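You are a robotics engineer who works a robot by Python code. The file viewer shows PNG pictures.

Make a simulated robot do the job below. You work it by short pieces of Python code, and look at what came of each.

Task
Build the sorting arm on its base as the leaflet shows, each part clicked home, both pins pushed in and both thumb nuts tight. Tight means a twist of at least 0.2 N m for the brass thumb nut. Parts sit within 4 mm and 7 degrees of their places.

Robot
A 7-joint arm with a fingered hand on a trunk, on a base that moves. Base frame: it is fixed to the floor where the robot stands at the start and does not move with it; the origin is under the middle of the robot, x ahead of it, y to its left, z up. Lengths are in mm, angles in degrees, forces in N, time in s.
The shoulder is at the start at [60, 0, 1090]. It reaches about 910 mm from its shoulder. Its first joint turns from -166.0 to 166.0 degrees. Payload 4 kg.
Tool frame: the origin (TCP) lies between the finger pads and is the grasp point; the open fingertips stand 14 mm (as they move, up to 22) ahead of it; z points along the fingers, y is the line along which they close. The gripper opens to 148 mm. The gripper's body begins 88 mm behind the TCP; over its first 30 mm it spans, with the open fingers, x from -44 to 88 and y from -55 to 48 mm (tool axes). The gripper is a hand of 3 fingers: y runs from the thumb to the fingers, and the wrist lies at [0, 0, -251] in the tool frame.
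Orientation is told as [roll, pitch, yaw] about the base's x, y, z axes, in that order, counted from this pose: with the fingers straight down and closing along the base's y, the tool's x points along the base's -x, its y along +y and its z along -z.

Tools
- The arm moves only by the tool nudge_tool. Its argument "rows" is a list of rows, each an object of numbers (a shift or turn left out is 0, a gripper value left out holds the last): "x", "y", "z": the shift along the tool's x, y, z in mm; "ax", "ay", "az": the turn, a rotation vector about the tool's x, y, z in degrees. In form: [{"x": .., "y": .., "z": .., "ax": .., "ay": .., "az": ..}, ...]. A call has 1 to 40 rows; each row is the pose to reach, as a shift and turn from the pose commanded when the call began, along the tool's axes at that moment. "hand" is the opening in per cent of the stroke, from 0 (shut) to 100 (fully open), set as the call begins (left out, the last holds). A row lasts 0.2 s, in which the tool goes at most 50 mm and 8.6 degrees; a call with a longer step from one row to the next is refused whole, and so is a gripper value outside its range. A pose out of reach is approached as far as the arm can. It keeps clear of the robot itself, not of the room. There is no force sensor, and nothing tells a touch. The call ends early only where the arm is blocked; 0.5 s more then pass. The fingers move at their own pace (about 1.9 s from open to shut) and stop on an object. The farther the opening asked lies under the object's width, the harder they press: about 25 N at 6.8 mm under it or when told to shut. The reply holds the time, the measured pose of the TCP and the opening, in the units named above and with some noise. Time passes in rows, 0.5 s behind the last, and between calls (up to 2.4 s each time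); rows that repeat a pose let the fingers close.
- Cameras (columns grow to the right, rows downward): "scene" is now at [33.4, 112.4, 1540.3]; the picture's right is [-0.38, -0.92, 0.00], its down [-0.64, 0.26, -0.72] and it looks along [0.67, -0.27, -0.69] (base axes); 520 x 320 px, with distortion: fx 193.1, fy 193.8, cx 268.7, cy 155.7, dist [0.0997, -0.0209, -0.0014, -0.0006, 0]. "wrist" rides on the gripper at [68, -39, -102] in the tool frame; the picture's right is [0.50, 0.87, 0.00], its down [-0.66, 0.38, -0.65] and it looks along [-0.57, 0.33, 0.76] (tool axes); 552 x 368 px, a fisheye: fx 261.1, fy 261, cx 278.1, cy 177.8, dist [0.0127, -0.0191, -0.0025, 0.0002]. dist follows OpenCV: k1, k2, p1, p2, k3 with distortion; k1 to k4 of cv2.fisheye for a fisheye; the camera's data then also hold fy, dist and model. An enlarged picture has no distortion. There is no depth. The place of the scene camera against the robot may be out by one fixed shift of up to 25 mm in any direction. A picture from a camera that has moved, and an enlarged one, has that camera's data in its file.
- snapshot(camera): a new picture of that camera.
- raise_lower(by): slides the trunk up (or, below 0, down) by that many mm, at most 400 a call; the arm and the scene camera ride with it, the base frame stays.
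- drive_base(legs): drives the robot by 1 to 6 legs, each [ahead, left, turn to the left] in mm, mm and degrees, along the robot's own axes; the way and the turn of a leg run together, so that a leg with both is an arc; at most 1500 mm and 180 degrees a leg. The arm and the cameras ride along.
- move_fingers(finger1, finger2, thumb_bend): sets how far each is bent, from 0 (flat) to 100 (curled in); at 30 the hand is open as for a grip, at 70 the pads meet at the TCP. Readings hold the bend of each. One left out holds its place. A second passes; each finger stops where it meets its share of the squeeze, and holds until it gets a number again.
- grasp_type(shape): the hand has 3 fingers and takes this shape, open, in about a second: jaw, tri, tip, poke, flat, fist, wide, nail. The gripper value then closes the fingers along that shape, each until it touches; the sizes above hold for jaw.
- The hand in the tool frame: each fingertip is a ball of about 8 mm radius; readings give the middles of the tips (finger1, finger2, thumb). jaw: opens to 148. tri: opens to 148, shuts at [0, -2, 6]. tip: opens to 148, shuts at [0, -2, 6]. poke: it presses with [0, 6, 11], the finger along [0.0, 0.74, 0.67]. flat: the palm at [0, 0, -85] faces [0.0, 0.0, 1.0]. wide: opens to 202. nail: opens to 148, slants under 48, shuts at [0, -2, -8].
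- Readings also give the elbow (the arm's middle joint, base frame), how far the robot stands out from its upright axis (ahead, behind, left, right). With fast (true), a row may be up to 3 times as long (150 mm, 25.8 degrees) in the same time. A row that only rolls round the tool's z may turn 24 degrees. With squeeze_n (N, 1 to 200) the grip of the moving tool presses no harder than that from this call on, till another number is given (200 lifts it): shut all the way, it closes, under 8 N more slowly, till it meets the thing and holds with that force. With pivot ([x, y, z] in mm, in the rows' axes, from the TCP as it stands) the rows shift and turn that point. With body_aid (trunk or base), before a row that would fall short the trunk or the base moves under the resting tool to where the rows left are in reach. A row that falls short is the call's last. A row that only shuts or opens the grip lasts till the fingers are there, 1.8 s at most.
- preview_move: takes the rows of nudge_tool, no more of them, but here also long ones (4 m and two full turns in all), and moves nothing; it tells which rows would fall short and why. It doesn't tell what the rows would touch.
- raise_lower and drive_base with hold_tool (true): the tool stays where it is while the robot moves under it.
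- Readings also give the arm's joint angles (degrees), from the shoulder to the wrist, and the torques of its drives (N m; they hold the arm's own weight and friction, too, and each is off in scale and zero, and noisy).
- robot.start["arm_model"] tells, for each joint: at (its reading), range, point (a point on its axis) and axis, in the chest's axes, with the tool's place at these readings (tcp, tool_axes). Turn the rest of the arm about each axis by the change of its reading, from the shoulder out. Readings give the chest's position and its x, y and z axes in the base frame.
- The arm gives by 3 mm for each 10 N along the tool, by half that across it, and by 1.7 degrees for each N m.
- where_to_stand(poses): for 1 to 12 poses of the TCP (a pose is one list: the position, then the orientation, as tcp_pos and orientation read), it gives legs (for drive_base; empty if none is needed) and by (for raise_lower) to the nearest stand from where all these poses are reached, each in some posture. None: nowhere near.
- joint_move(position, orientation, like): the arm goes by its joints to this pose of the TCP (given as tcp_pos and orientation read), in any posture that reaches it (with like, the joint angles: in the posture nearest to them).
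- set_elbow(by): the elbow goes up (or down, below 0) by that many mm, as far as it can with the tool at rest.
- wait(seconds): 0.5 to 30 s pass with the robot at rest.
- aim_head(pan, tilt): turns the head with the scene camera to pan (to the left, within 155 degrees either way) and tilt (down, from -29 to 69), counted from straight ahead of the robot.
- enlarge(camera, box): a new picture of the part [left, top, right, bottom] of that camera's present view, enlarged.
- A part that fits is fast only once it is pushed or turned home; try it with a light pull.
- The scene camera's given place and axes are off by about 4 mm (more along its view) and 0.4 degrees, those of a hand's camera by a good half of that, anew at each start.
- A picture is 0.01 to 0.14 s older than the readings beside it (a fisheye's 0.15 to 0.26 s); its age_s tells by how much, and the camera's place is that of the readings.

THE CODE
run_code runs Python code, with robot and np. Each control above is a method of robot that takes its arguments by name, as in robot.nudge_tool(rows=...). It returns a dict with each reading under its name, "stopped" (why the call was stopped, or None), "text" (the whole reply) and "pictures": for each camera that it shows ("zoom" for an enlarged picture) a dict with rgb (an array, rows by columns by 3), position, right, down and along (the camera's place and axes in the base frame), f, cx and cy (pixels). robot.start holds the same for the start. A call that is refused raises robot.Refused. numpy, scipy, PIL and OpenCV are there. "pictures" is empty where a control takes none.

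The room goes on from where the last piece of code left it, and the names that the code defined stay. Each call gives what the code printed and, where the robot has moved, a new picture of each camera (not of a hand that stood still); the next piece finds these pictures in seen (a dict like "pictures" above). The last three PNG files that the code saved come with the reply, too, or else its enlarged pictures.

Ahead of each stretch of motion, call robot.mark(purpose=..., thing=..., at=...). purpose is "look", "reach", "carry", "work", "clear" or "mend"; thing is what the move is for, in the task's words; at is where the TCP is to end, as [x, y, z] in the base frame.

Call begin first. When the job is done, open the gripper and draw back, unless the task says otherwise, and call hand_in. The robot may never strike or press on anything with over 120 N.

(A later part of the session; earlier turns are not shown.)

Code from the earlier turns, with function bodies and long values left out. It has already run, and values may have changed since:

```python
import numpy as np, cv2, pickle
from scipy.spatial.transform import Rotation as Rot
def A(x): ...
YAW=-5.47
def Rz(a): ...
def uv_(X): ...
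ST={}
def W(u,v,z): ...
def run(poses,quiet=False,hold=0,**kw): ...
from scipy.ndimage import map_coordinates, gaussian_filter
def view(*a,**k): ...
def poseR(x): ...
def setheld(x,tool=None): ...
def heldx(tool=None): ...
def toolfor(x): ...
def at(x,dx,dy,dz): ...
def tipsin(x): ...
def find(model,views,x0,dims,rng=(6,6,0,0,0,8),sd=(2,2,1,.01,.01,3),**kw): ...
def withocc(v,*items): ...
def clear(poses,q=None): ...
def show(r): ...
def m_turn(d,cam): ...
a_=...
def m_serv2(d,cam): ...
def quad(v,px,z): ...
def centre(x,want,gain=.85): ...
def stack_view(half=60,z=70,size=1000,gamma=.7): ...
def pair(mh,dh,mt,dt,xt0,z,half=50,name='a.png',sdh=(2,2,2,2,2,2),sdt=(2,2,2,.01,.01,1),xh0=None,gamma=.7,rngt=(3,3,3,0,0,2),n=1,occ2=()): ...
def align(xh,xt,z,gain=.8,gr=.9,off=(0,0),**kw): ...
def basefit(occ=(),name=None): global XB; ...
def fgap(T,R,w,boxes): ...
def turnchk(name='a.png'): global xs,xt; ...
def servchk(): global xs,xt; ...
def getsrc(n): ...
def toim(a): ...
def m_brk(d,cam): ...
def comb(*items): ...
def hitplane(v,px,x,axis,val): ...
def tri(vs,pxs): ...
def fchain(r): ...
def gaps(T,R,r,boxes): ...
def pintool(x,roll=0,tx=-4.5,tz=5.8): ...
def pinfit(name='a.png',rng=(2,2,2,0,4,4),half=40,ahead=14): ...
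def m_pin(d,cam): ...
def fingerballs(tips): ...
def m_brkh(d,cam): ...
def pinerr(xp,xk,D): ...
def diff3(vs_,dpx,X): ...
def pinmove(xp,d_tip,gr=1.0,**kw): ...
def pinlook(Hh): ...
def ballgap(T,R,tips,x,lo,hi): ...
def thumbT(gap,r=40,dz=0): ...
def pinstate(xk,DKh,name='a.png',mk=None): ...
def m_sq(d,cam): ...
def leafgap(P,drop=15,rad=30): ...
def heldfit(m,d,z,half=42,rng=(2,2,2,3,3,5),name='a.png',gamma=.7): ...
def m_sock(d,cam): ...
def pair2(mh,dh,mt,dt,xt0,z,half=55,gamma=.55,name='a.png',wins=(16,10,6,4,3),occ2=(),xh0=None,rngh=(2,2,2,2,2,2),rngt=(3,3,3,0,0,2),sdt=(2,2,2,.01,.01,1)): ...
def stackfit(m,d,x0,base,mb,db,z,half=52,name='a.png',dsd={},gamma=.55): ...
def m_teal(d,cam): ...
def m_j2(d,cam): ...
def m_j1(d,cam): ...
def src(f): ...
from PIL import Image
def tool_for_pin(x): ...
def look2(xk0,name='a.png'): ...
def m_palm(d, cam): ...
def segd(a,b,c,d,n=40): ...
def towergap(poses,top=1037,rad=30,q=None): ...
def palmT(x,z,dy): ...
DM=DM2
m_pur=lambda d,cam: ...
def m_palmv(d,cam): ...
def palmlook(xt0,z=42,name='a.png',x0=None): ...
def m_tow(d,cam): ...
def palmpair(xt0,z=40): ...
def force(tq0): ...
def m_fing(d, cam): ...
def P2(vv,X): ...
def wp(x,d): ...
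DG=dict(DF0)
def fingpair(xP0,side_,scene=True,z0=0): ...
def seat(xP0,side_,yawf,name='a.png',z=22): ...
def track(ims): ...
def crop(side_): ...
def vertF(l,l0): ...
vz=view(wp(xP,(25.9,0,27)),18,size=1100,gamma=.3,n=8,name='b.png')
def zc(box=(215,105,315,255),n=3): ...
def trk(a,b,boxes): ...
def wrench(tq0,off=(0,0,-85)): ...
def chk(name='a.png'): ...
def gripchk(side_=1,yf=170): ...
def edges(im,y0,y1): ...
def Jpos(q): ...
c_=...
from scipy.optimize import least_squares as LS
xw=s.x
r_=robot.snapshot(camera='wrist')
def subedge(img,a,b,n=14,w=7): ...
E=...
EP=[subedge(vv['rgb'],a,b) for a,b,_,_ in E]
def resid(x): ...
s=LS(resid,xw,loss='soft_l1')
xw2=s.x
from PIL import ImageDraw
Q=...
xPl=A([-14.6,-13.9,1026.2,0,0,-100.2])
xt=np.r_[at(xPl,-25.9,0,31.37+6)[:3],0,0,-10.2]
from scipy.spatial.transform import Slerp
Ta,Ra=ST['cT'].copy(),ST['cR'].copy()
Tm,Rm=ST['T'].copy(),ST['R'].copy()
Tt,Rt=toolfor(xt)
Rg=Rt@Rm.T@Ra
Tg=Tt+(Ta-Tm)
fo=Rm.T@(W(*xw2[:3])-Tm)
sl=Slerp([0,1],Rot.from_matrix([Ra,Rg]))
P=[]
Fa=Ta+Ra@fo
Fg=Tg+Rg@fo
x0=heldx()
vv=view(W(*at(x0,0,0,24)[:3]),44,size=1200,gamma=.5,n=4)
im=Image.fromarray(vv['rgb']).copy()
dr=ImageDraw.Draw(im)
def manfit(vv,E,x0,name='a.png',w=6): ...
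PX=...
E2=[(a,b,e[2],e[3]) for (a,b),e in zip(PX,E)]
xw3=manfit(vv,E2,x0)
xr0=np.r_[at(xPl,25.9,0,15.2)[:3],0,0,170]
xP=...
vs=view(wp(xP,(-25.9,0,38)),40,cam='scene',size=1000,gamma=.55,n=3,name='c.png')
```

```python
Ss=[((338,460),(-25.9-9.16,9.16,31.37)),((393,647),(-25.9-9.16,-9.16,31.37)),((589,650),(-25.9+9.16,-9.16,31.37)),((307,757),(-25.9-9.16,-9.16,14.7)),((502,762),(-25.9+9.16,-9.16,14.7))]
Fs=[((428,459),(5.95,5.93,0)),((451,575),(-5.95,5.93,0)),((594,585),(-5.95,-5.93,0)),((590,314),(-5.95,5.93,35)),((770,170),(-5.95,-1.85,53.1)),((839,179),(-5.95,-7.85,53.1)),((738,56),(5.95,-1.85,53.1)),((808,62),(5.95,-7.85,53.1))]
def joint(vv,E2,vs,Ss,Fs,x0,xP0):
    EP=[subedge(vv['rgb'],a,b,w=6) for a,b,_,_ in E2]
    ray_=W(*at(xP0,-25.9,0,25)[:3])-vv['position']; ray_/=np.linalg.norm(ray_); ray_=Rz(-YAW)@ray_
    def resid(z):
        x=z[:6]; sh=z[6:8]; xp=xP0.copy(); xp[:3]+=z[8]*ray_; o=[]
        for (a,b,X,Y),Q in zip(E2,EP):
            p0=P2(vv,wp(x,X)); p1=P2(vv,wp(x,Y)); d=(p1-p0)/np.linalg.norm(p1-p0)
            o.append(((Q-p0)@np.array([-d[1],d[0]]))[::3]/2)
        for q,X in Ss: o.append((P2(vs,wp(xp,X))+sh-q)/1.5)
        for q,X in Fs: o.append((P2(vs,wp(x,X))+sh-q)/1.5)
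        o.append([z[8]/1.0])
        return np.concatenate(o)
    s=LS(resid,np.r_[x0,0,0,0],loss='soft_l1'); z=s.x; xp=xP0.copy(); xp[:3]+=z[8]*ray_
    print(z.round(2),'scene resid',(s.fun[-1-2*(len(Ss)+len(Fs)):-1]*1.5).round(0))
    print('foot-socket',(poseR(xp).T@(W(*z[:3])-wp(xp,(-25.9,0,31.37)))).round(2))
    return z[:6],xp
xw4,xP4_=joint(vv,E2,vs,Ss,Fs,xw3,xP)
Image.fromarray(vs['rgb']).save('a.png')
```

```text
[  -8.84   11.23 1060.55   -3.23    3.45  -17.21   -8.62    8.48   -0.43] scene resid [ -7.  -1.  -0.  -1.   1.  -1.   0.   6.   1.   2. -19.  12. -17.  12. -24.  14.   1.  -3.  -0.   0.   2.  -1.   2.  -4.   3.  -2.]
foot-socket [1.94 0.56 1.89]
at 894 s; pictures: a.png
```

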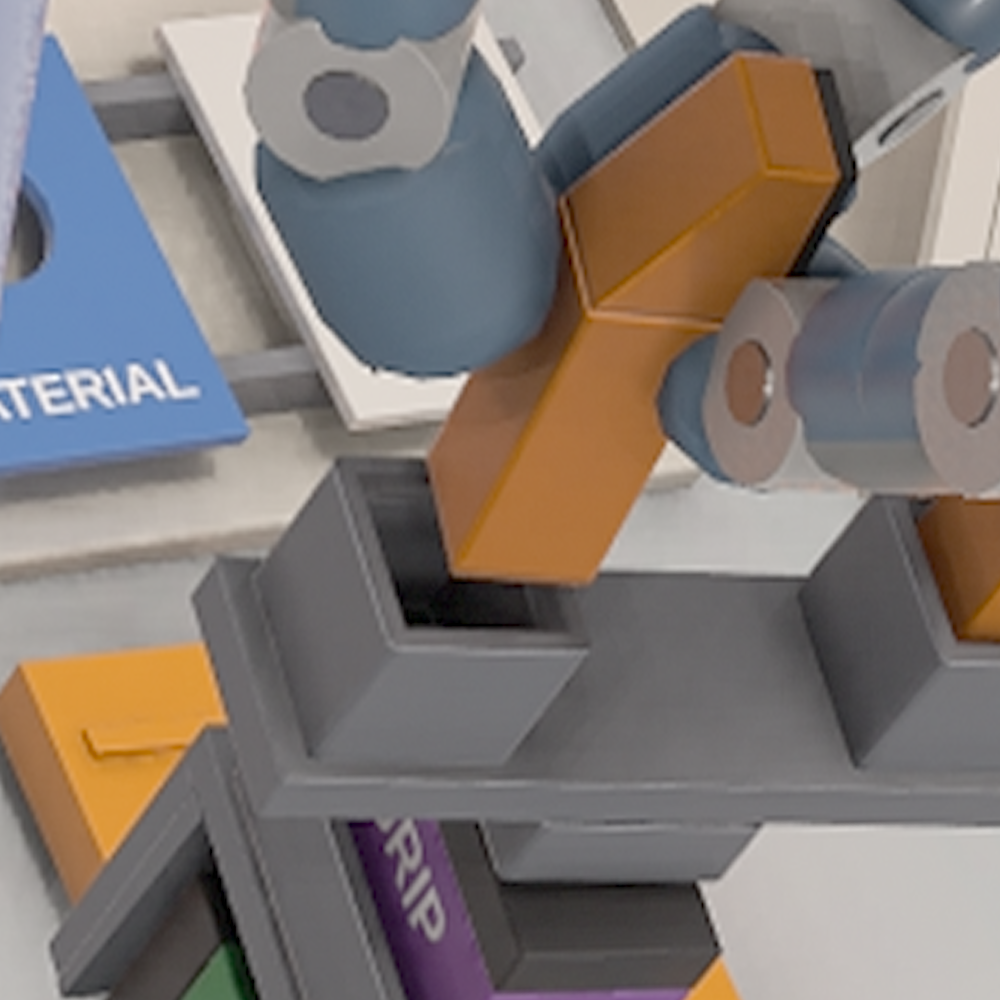

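```python
def joint2(vv,E2,vs,Ss,Fs,x0,xP0):
    EP=[subedge(vv['rgb'],a,b,w=6) for a,b,_,_ in E2]
    ray_=W(*at(xP0,-25.9,0,25)[:3])-vv['position']; ray_/=np.linalg.norm(ray_); ray_=Rz(-YAW)@ray_
    def resid(z):
        x=z[:6]; sh=z[6:8]; xp=xP0.copy(); xp[:3]+=z[8]*ray_; o=[]
        fx=lambda X:(X[0],X[1],X[2]+(z[9] if X[2]==0 else 0))
        for (a,b,X,Y),Q in zip(E2,EP):
            p0=P2(vv,wp(x,fx(X))); p1=P2(vv,wp(x,fx(Y))); d=(p1-p0)/np.linalg.norm(p1-p0)
            o.append(((Q-p0)@np.array([-d[1],d[0]]))[::3]/2)
        sc=lambda q:(q-500)*(1+z[10])+500+sh
        for q,X in Ss: o.append((sc(P2(vs,wp(xp,X)))-q)/1.5)
        for q,X in Fs: o.append((sc(P2(vs,wp(x,fx(X))))-q)/1.5)
        o.append([z[8]/1.0,z[10]/0.02])
        return np.concatenate(o)
    s=LS(resid,np.r_[x0,0,0,0,0,0],loss='soft_l1'); z=s.x; xp=xP0.copy(); xp[:3]+=z[8]*ray_
    print(z.round(3),'\nscene resid',(s.fun[-2-2*(len(Ss)+len(Fs)):-2]*1.5).round(0))
    print('sd',np.sqrt(np.diag(np.linalg.inv(s.jac.T@s.jac))).round(2))
    print('true foot-socket',(poseR(xp).T@(wp(z[:6],(0,0,z[9]))-wp(xp,(-25.9,0,31.37)))).round(2))
    return z,xp
z5,xP5_=joint2(vv,E2,vs,Ss,Fs,xw3,xP)
vs2=view(wp(xP,(0,0,25)),62,cam='scene',size=1400,gamma=.55,n=5,name='a.png')
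```

```text
[ -10.32    9.29 1061.65   -4.12    4.29  -17.89  -33.02   13.61   -2.73    2.84    0.  ] 
scene resid [-8. -5. -0. -4.  2. -4. -1.  4.  0. -0.  0. -0.  2. -0. -3.  1.  1.  2. -3.  2.  1.  0. -0. -1.  1.  1.]
sd [0.2  0.28 0.28 0.13 0.12 0.41 5.87 1.74 0.57 0.23 0.  ]
true foot-socket [2.7  0.1  3.89]
at 894 s; pictures: a.png
```

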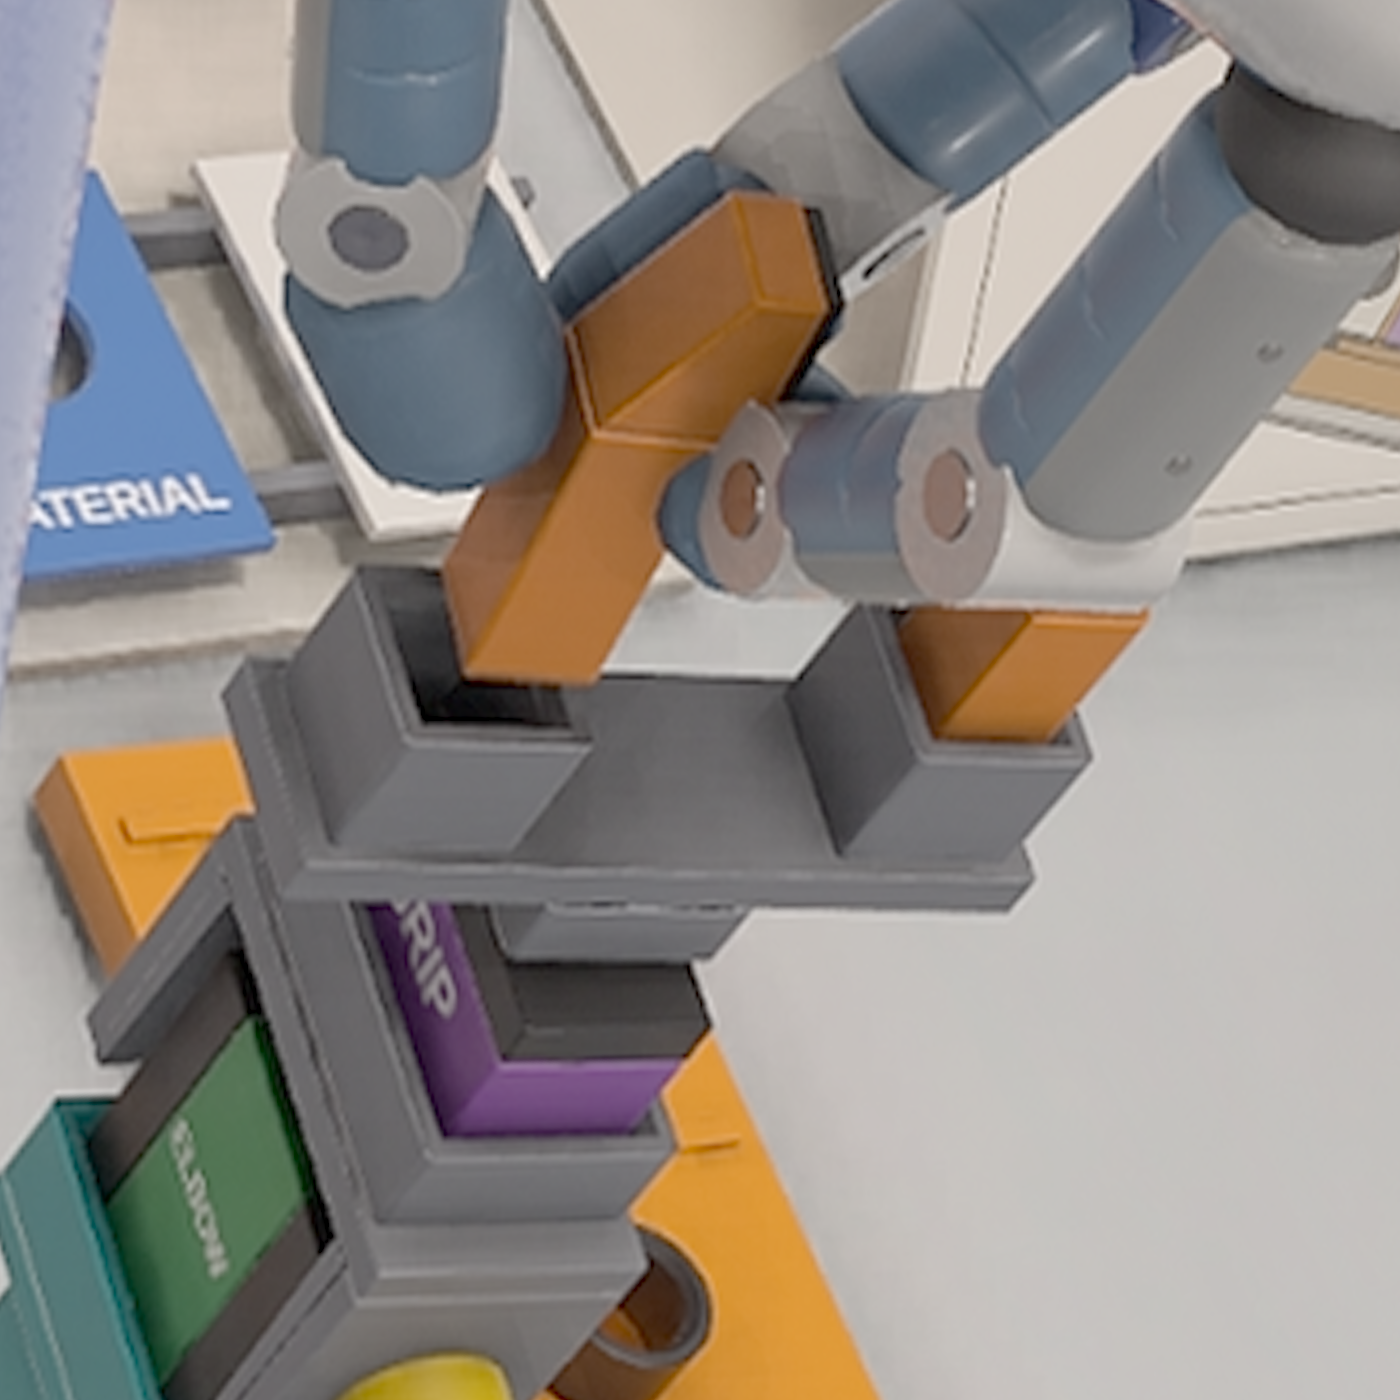

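```python
ed=m_palm(DM)
print(type(ed),len(ed)); 
try:
    print([np.shape(e) for e in ed][:5])
except Exception as e: print(e)
# right socket seen from its (+x,+y) corner in vz
a_=9.16; c_=25.9
Q=[((609,833),(c_+a_,a_,31.37)),((143,545),(c_+a_,-a_,31.37)),((934,420),(c_-a_,a_,31.37)),((630,1040),(c_+a_,a_,14.72)),((203,768),(c_+a_,-a_,14.72)),((933,640),(c_-a_,a_,14.72)),((115,803),(37.71,-10.75,14.72)),((135,872),(37.71,-10.75,8.72))]
s=LS(lambda x:np.concatenate([P2(vz,wp(np.r_[x[:3],0,-.3,x[3]],X))-q for q,X in Q]),A([-15,-13.5,1026,-99.8])); xz=np.r_[s.x[:3],0,-.3,s.x[3]]; print(xz.round(2),s.fun.round(0))
im=Image.fromarray(vz['rgb']).copy(); dr=ImageDraw.Draw(im)
for z_,col in ((14.72,(255,0,0)),(17.5,(0,255,0)),(29.0,(0,128,255))):
    h=6.46; pts=[tuple(P2(vz,wp(xz,(c_+sx*h,sy*h,z_)))) for sx,sy in ((1,-1),(-1,-1),(-1,1))]
    dr.line(pts,fill=col)
for h,z_ in ((6.46,31.37),(7.6,31.37)):
    dr.line([tuple(P2(vz,wp(xz,(c_+sx*h,sy*h,z_)))) for sx,sy in ((1,-1),(-1,-1),(-1,1),(1,1),(1,-1))],fill=(255,255,0))
im.save('a.png')
```

```text
Traceback (most recent call last):
  File "code491", line 1, in <module>
    ed=m_palm(DM)
TypeError: m_palm() missing 1 required positional argument: 'cam'
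at 894 s; pictures: none, as the robot has not moved
```

```python
a_=9.16; c_=25.9
Q=[((609,833),(c_+a_,a_,31.37)),((143,545),(c_+a_,-a_,31.37)),((934,420),(c_-a_,a_,31.37)),((630,1040),(c_+a_,a_,14.72)),((203,768),(c_+a_,-a_,14.72)),((933,640),(c_-a_,a_,14.72)),((115,803),(37.71,-10.75,14.72)),((135,872),(37.71,-10.75,8.72))]
s=LS(lambda x:np.concatenate([P2(vz,wp(np.r_[x[:3],0,-.3,x[3]],X))-q for q,X in Q]),A([-15,-13.5,1026,-99.8])); xz=np.r_[s.x[:3],0,-.3,s.x[3]]; print(xz.round(2),s.fun.round(0))
im=Image.fromarray(vz['rgb']).copy(); dr=ImageDraw.Draw(im)
for z_,col in ((14.72,(255,0,0)),(17.5,(0,255,0)),(29.0,(0,128,255))):
    h=6.46; pts=[tuple(P2(vz,wp(xz,(c_+sx*h,sy*h,z_)))) for sx,sy in ((1,-1),(-1,-1),(-1,1))]
    dr.line(pts,fill=col)
for h,z_ in ((6.46,31.37),(7.6,31.37)):
    dr.line([tuple(P2(vz,wp(xz,(c_+sx*h,sy*h,z_)))) for sx,sy in ((1,-1),(-1,-1),(-1,1),(1,1),(1,-1))],fill=(255,255,0))
im.save('a.png')
```

```text
[ -15.02  -13.06 1025.36    0.     -0.3  -100.71] [-6.  7. -3.  3. -1. -9. -0.  3. -1. -1.  0.  0.  5. -2.  8. -1.]
at 894 s; pictures: a.png
```

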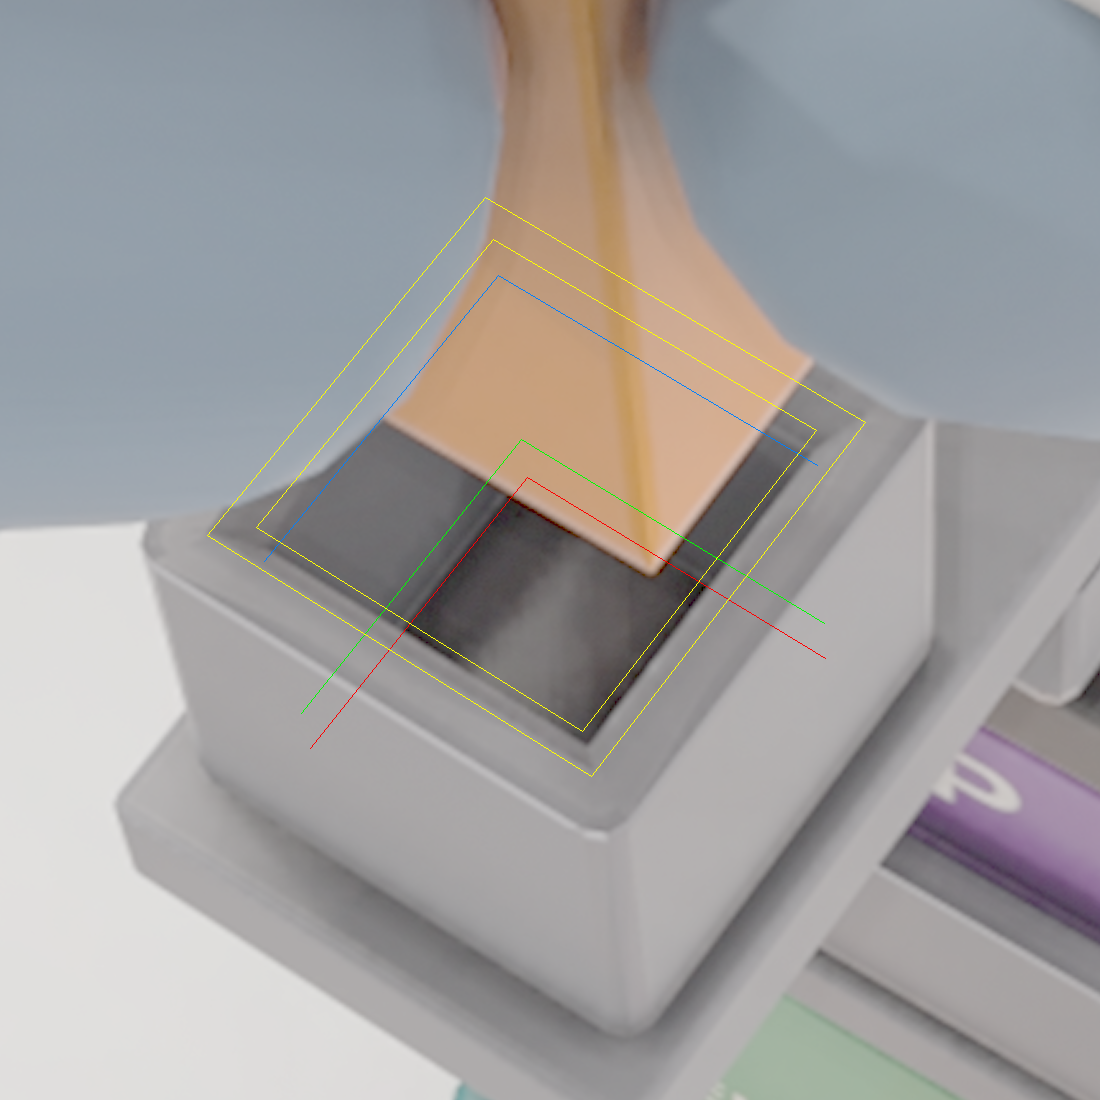

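```python
vs3=view(W(*at(xw3,0,0,24)[:3]),32,cam='scene',size=1300,gamma=.6,n=10,name='a.png')
vs4=view(wp(xP,(25.9,0,34)),28,cam='scene',size=1100,gamma=.5,n=10,name='b.png')
print(uv_(vs3['position']),vs3['f'],np.linalg.norm(vs3['position']-W(*xw3[:3])))
vw4=view(wp(xP,(25.9,0,45)),36,size=1100,gamma=.55,n=5,name='c.png')
```

```text
[-301.84  428.68 1584.2 ] 14371.508880689249 729.8567800414779
at 894 s; pictures: a.png, b.png, c.png
```

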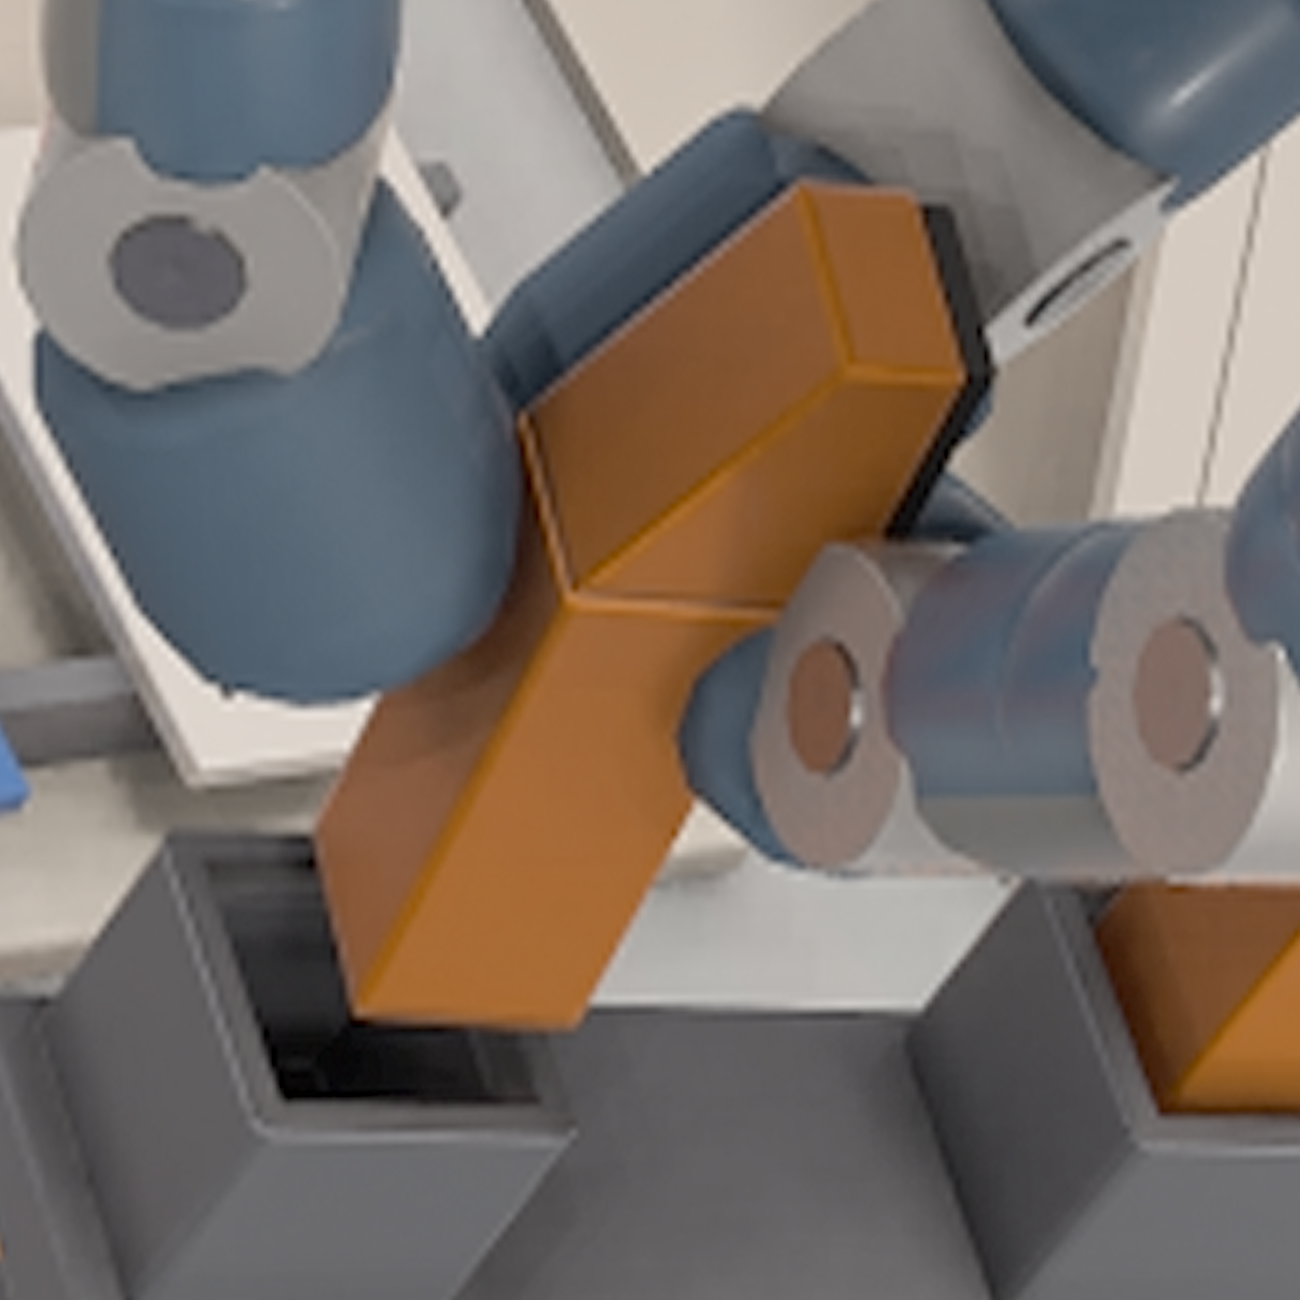

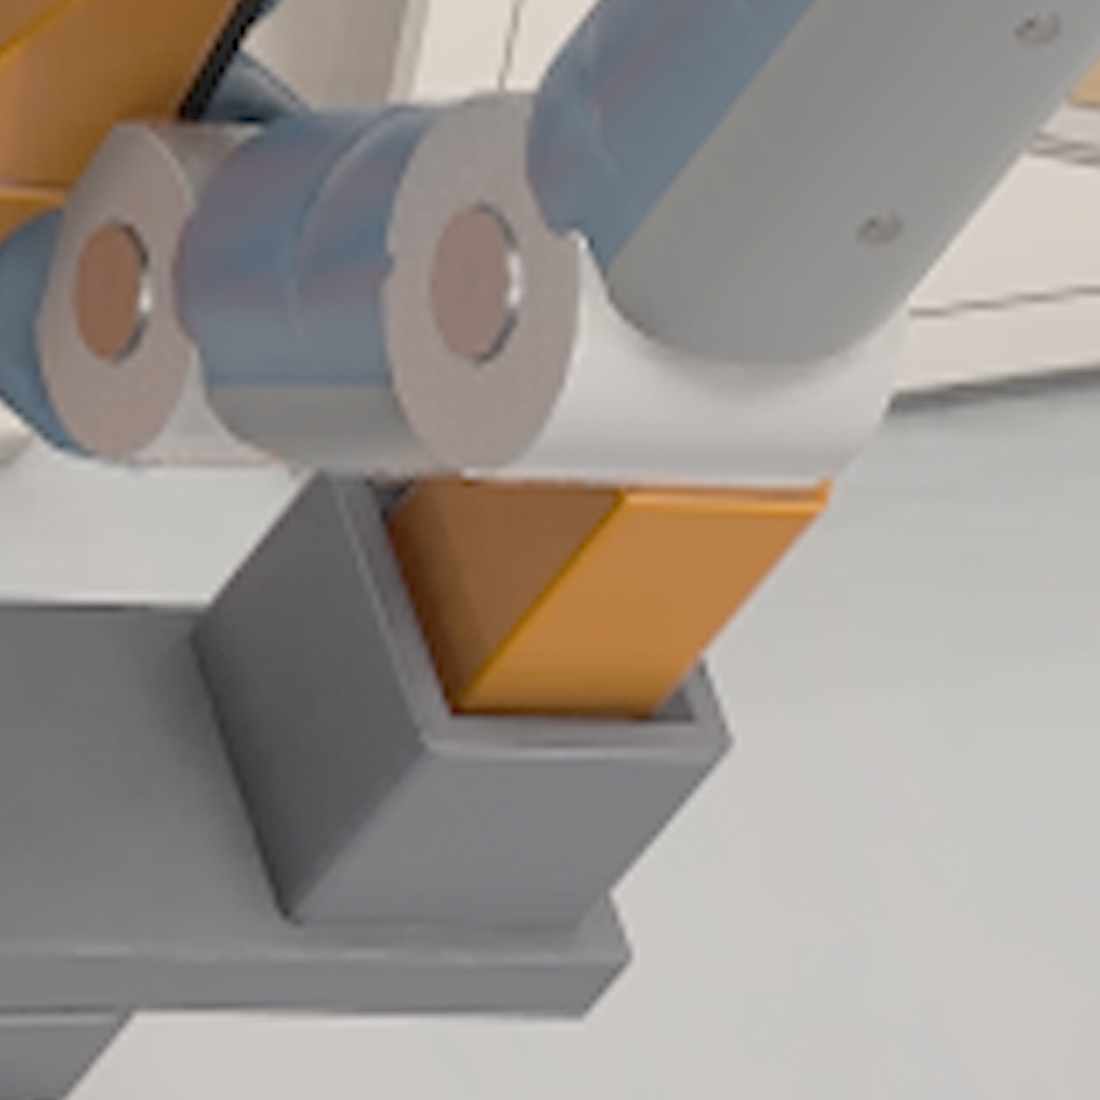

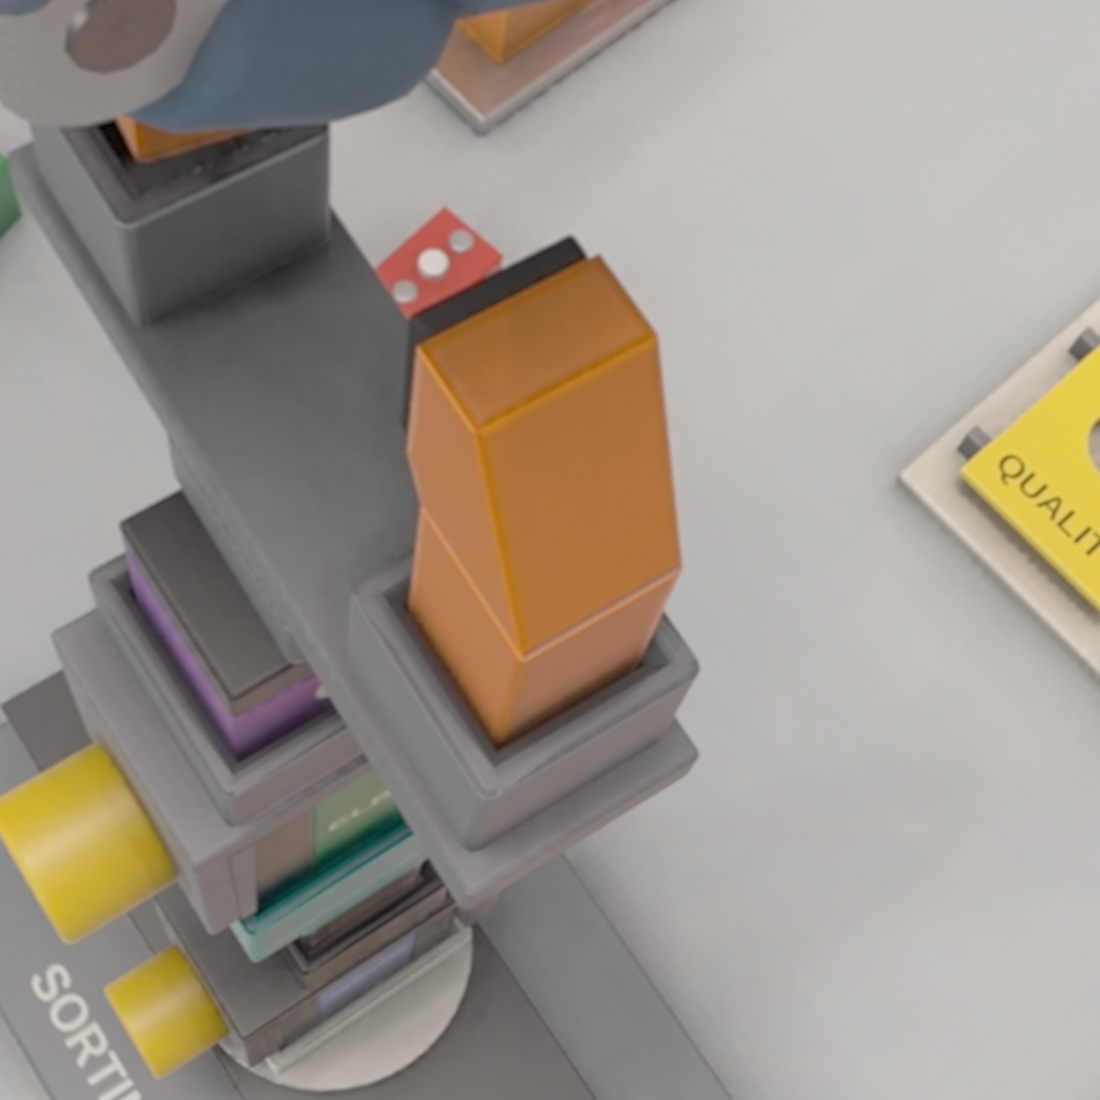

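```python
def smooth_to(xh,xt,n=5,**kw):
    setheld(xh)
    Ta,Ra=ST['cT'].copy(),ST['cR'].copy(); Tm,Rm=ST['T'].copy(),ST['R'].copy()
    Tt,Rt=toolfor(xt); Rg=Rt@Rm.T@Ra; fo=Rm.T@(W(*xh[:3])-Tm)
    Fa=Ta+Ra@fo; Fg=Fa+(W(*xt[:3])-W(*xh[:3]))
    sl=Slerp([0,1],Rot.from_matrix([Ra,Rg])); P=[]
    for i in range(1,n+1):
        s_=0.5-0.5*np.cos(np.pi*i/n); Ri=sl(s_).as_matrix(); P.append((Fa+(Fg-Fa)*s_-Ri@fo,Ri))
    return P
xfoot=np.r_[uv_(wp(z5[:6],(0,0,z5[9]))),z5[3:6]]
xt=np.r_[at(xP5_,-25.9,0,31.37+3.5)[:3],0,0,-10.0]
P=smooth_to(xfoot,xt,n=6); clear(P)
robot.mark(purpose="mend",thing="first orange finger, back into its socket",at=[float(a) for a in P[-1][0]])
run(P,hold=1); print(ST['r']['fingertips'])
x0=heldx(); print(x0.round(2))
vv=view(W(*at(x0,0,0,22)[:3]),44,size=1200,gamma=.5,n=4,name='a.png')
vs=view(W(*at(x0,0,0,14)[:3]),36,cam='scene',size=1400,gamma=.55,n=8,name='b.png')
```

```text
held [12.38  4.13 25.  ]
gaps {'fore': 353, 'upper': 294, 'hand': 246, 'fing': 198, 'cam': 357} q end [ -4.  29. -74. 109.  39.  74. 158.]
t895 uvz [  -1.9     9.21 1090.54] rpy [  5.36 -10.58  26.62] err [-0.58  1.42 -1.05] [0.13 0.26 0.12] w 7.4 q [ -6  31 -77 109  41  76 157] elb [ -87  268 1436] chest z 1151.3
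[[7.3, -7.2, 1.3], [-2.9, 12.7, 3.0], [-0.2, -4.9, 3.6]]
[ -11.64   11.55 1064.17    0.16   -0.24  -10.13]
at 895 s; pictures: scene, wrist, a.png, b.png
```

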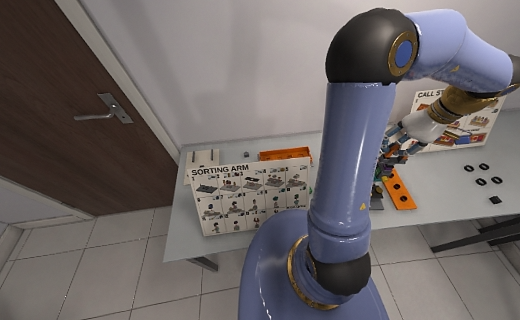

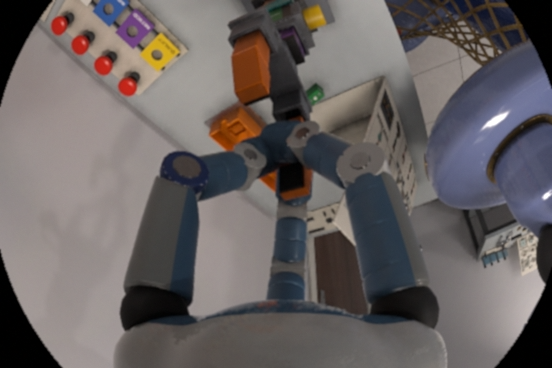

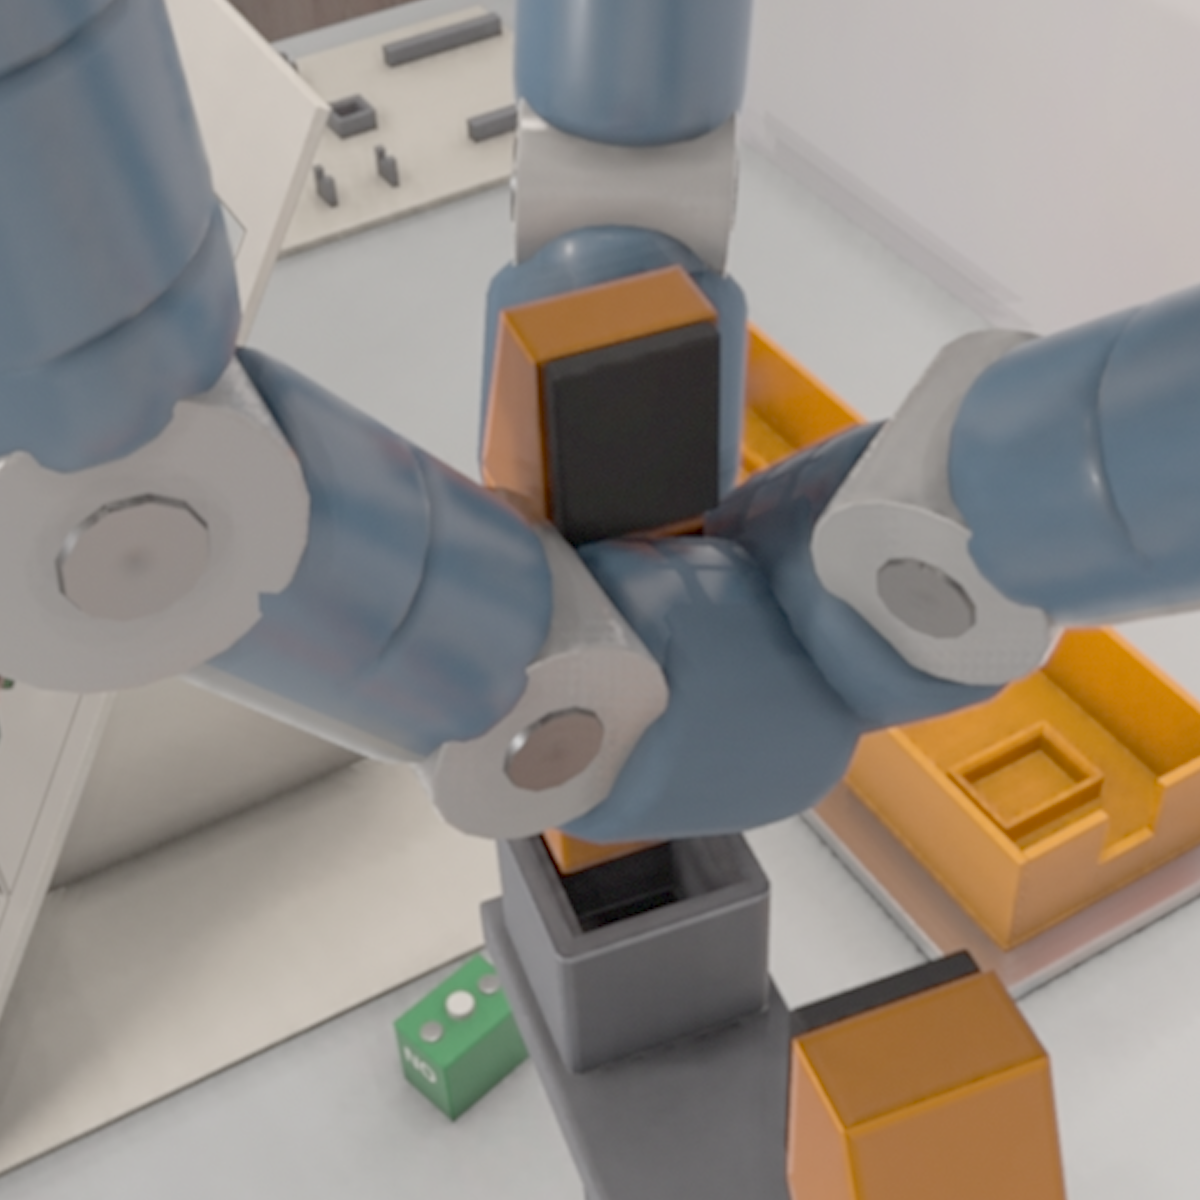

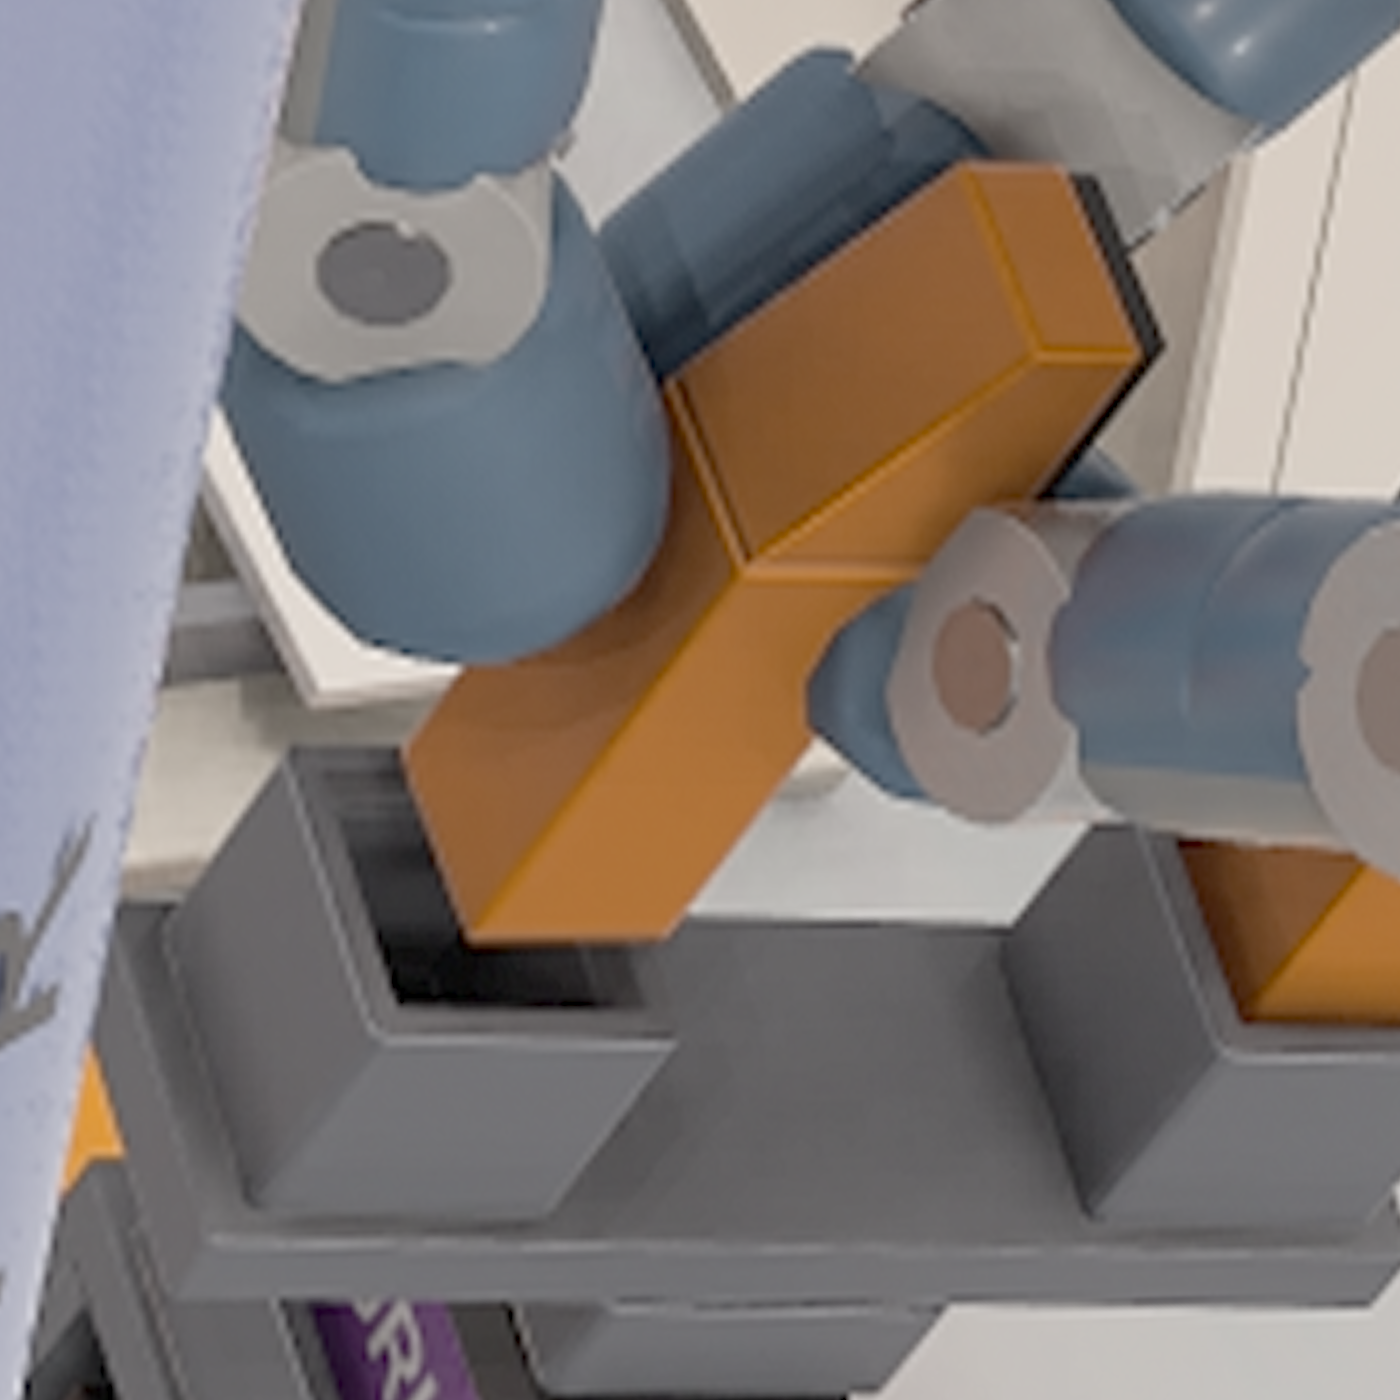

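```python
PX=[((503,313),(680,267)),((680,267),(717,314)),((503,313),(538,364)),((552,359),(708,317)),((503,313),(482,470)),((719,335),(719,505)),((645,536),(703,518)),((544,838),(563,874)),((563,874),(662,844))]
E2=[(a,b,e[2],e[3]) for (a,b),e in zip(PX,E)]
Ss=[((291,747),Ss[0][1]),((378,1041),Ss[1][1]),((676,1045),Ss[2][1]),((248,1211),Ss[3][1]),((543,1216),Ss[4][1])]
Fs=[((401,750),(5.95,5.93,0)),((470,942),(-5.95,5.93,0)),((668,940),(-5.95,-5.93,0)),((741,572),(-5.95,5.93,35)),((1037,355),(-5.95,-1.85,53.1)),((1145,356),(-5.95,-7.85,53.1)),((966,165),(5.95,-1.85,53.1)),((1064,166),(5.95,-7.85,53.1))]
xd0=np.r_[at(x0,0,0,-2)[:3],x0[3:]]
xw6=manfit(vv,E2,xd0)
xP,_=find(m_palm,[withocc(vv,(xw6,m_fing,DG),(xr0,m_fing,DG))],xPl,DM,rng=(3,3,2,0,0,1),sd=(2,2,.7,.3,.3,.5),name='b.png')
print('foot-socket',(poseR(xP).T@(W(*xw6[:3])-wp(xP,(-25.9,0,31.37)))).round(2))
import copy
def rescale(pts,k): return pts
z6,xP6=joint2(vv,E2,vs,Ss,Fs,xw6,xP)
```

```text
[ -11.19   13.46 1062.03    2.94   -1.12   -8.  ] [0.3, 0.3, -0.6, -2.8, 0.6, -0.1, 13.8, -0.1, -0.3]
tips in finger [[8.5, -11.2, 25.8], [5.4, 11.0, 26.7], [13.4, -4.8, 24.7]]
fit [ -14.22  -13.78 1025.06   -0.02    0.01  -99.33] +- [0.21 0.36 0.53 0.25 0.18 0.22] {} n [127] rms 0.75
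foot-socket [-1.46 -1.43  5.61]
[ -12.27   11.18 1061.82    0.53    0.03   -8.42  -68.72  -14.38   -2.52    3.08    0.01] 
scene resid [-13.  -0.  -1.  -4.   6.  -7.  -3.   7.   4.   1.   1.   1.   1.  -2.  -1.  -0.   3.  -0.   3.   1.  -3.   2.  -3.  -1.   0.   1.]
sd [0.14 0.26 0.2  0.12 0.09 0.35 7.59 1.55 0.45 0.18 0.  ]
true foot-socket [-0.45 -1.6   6.48]
at 895 s; pictures: a.png, b.png
```

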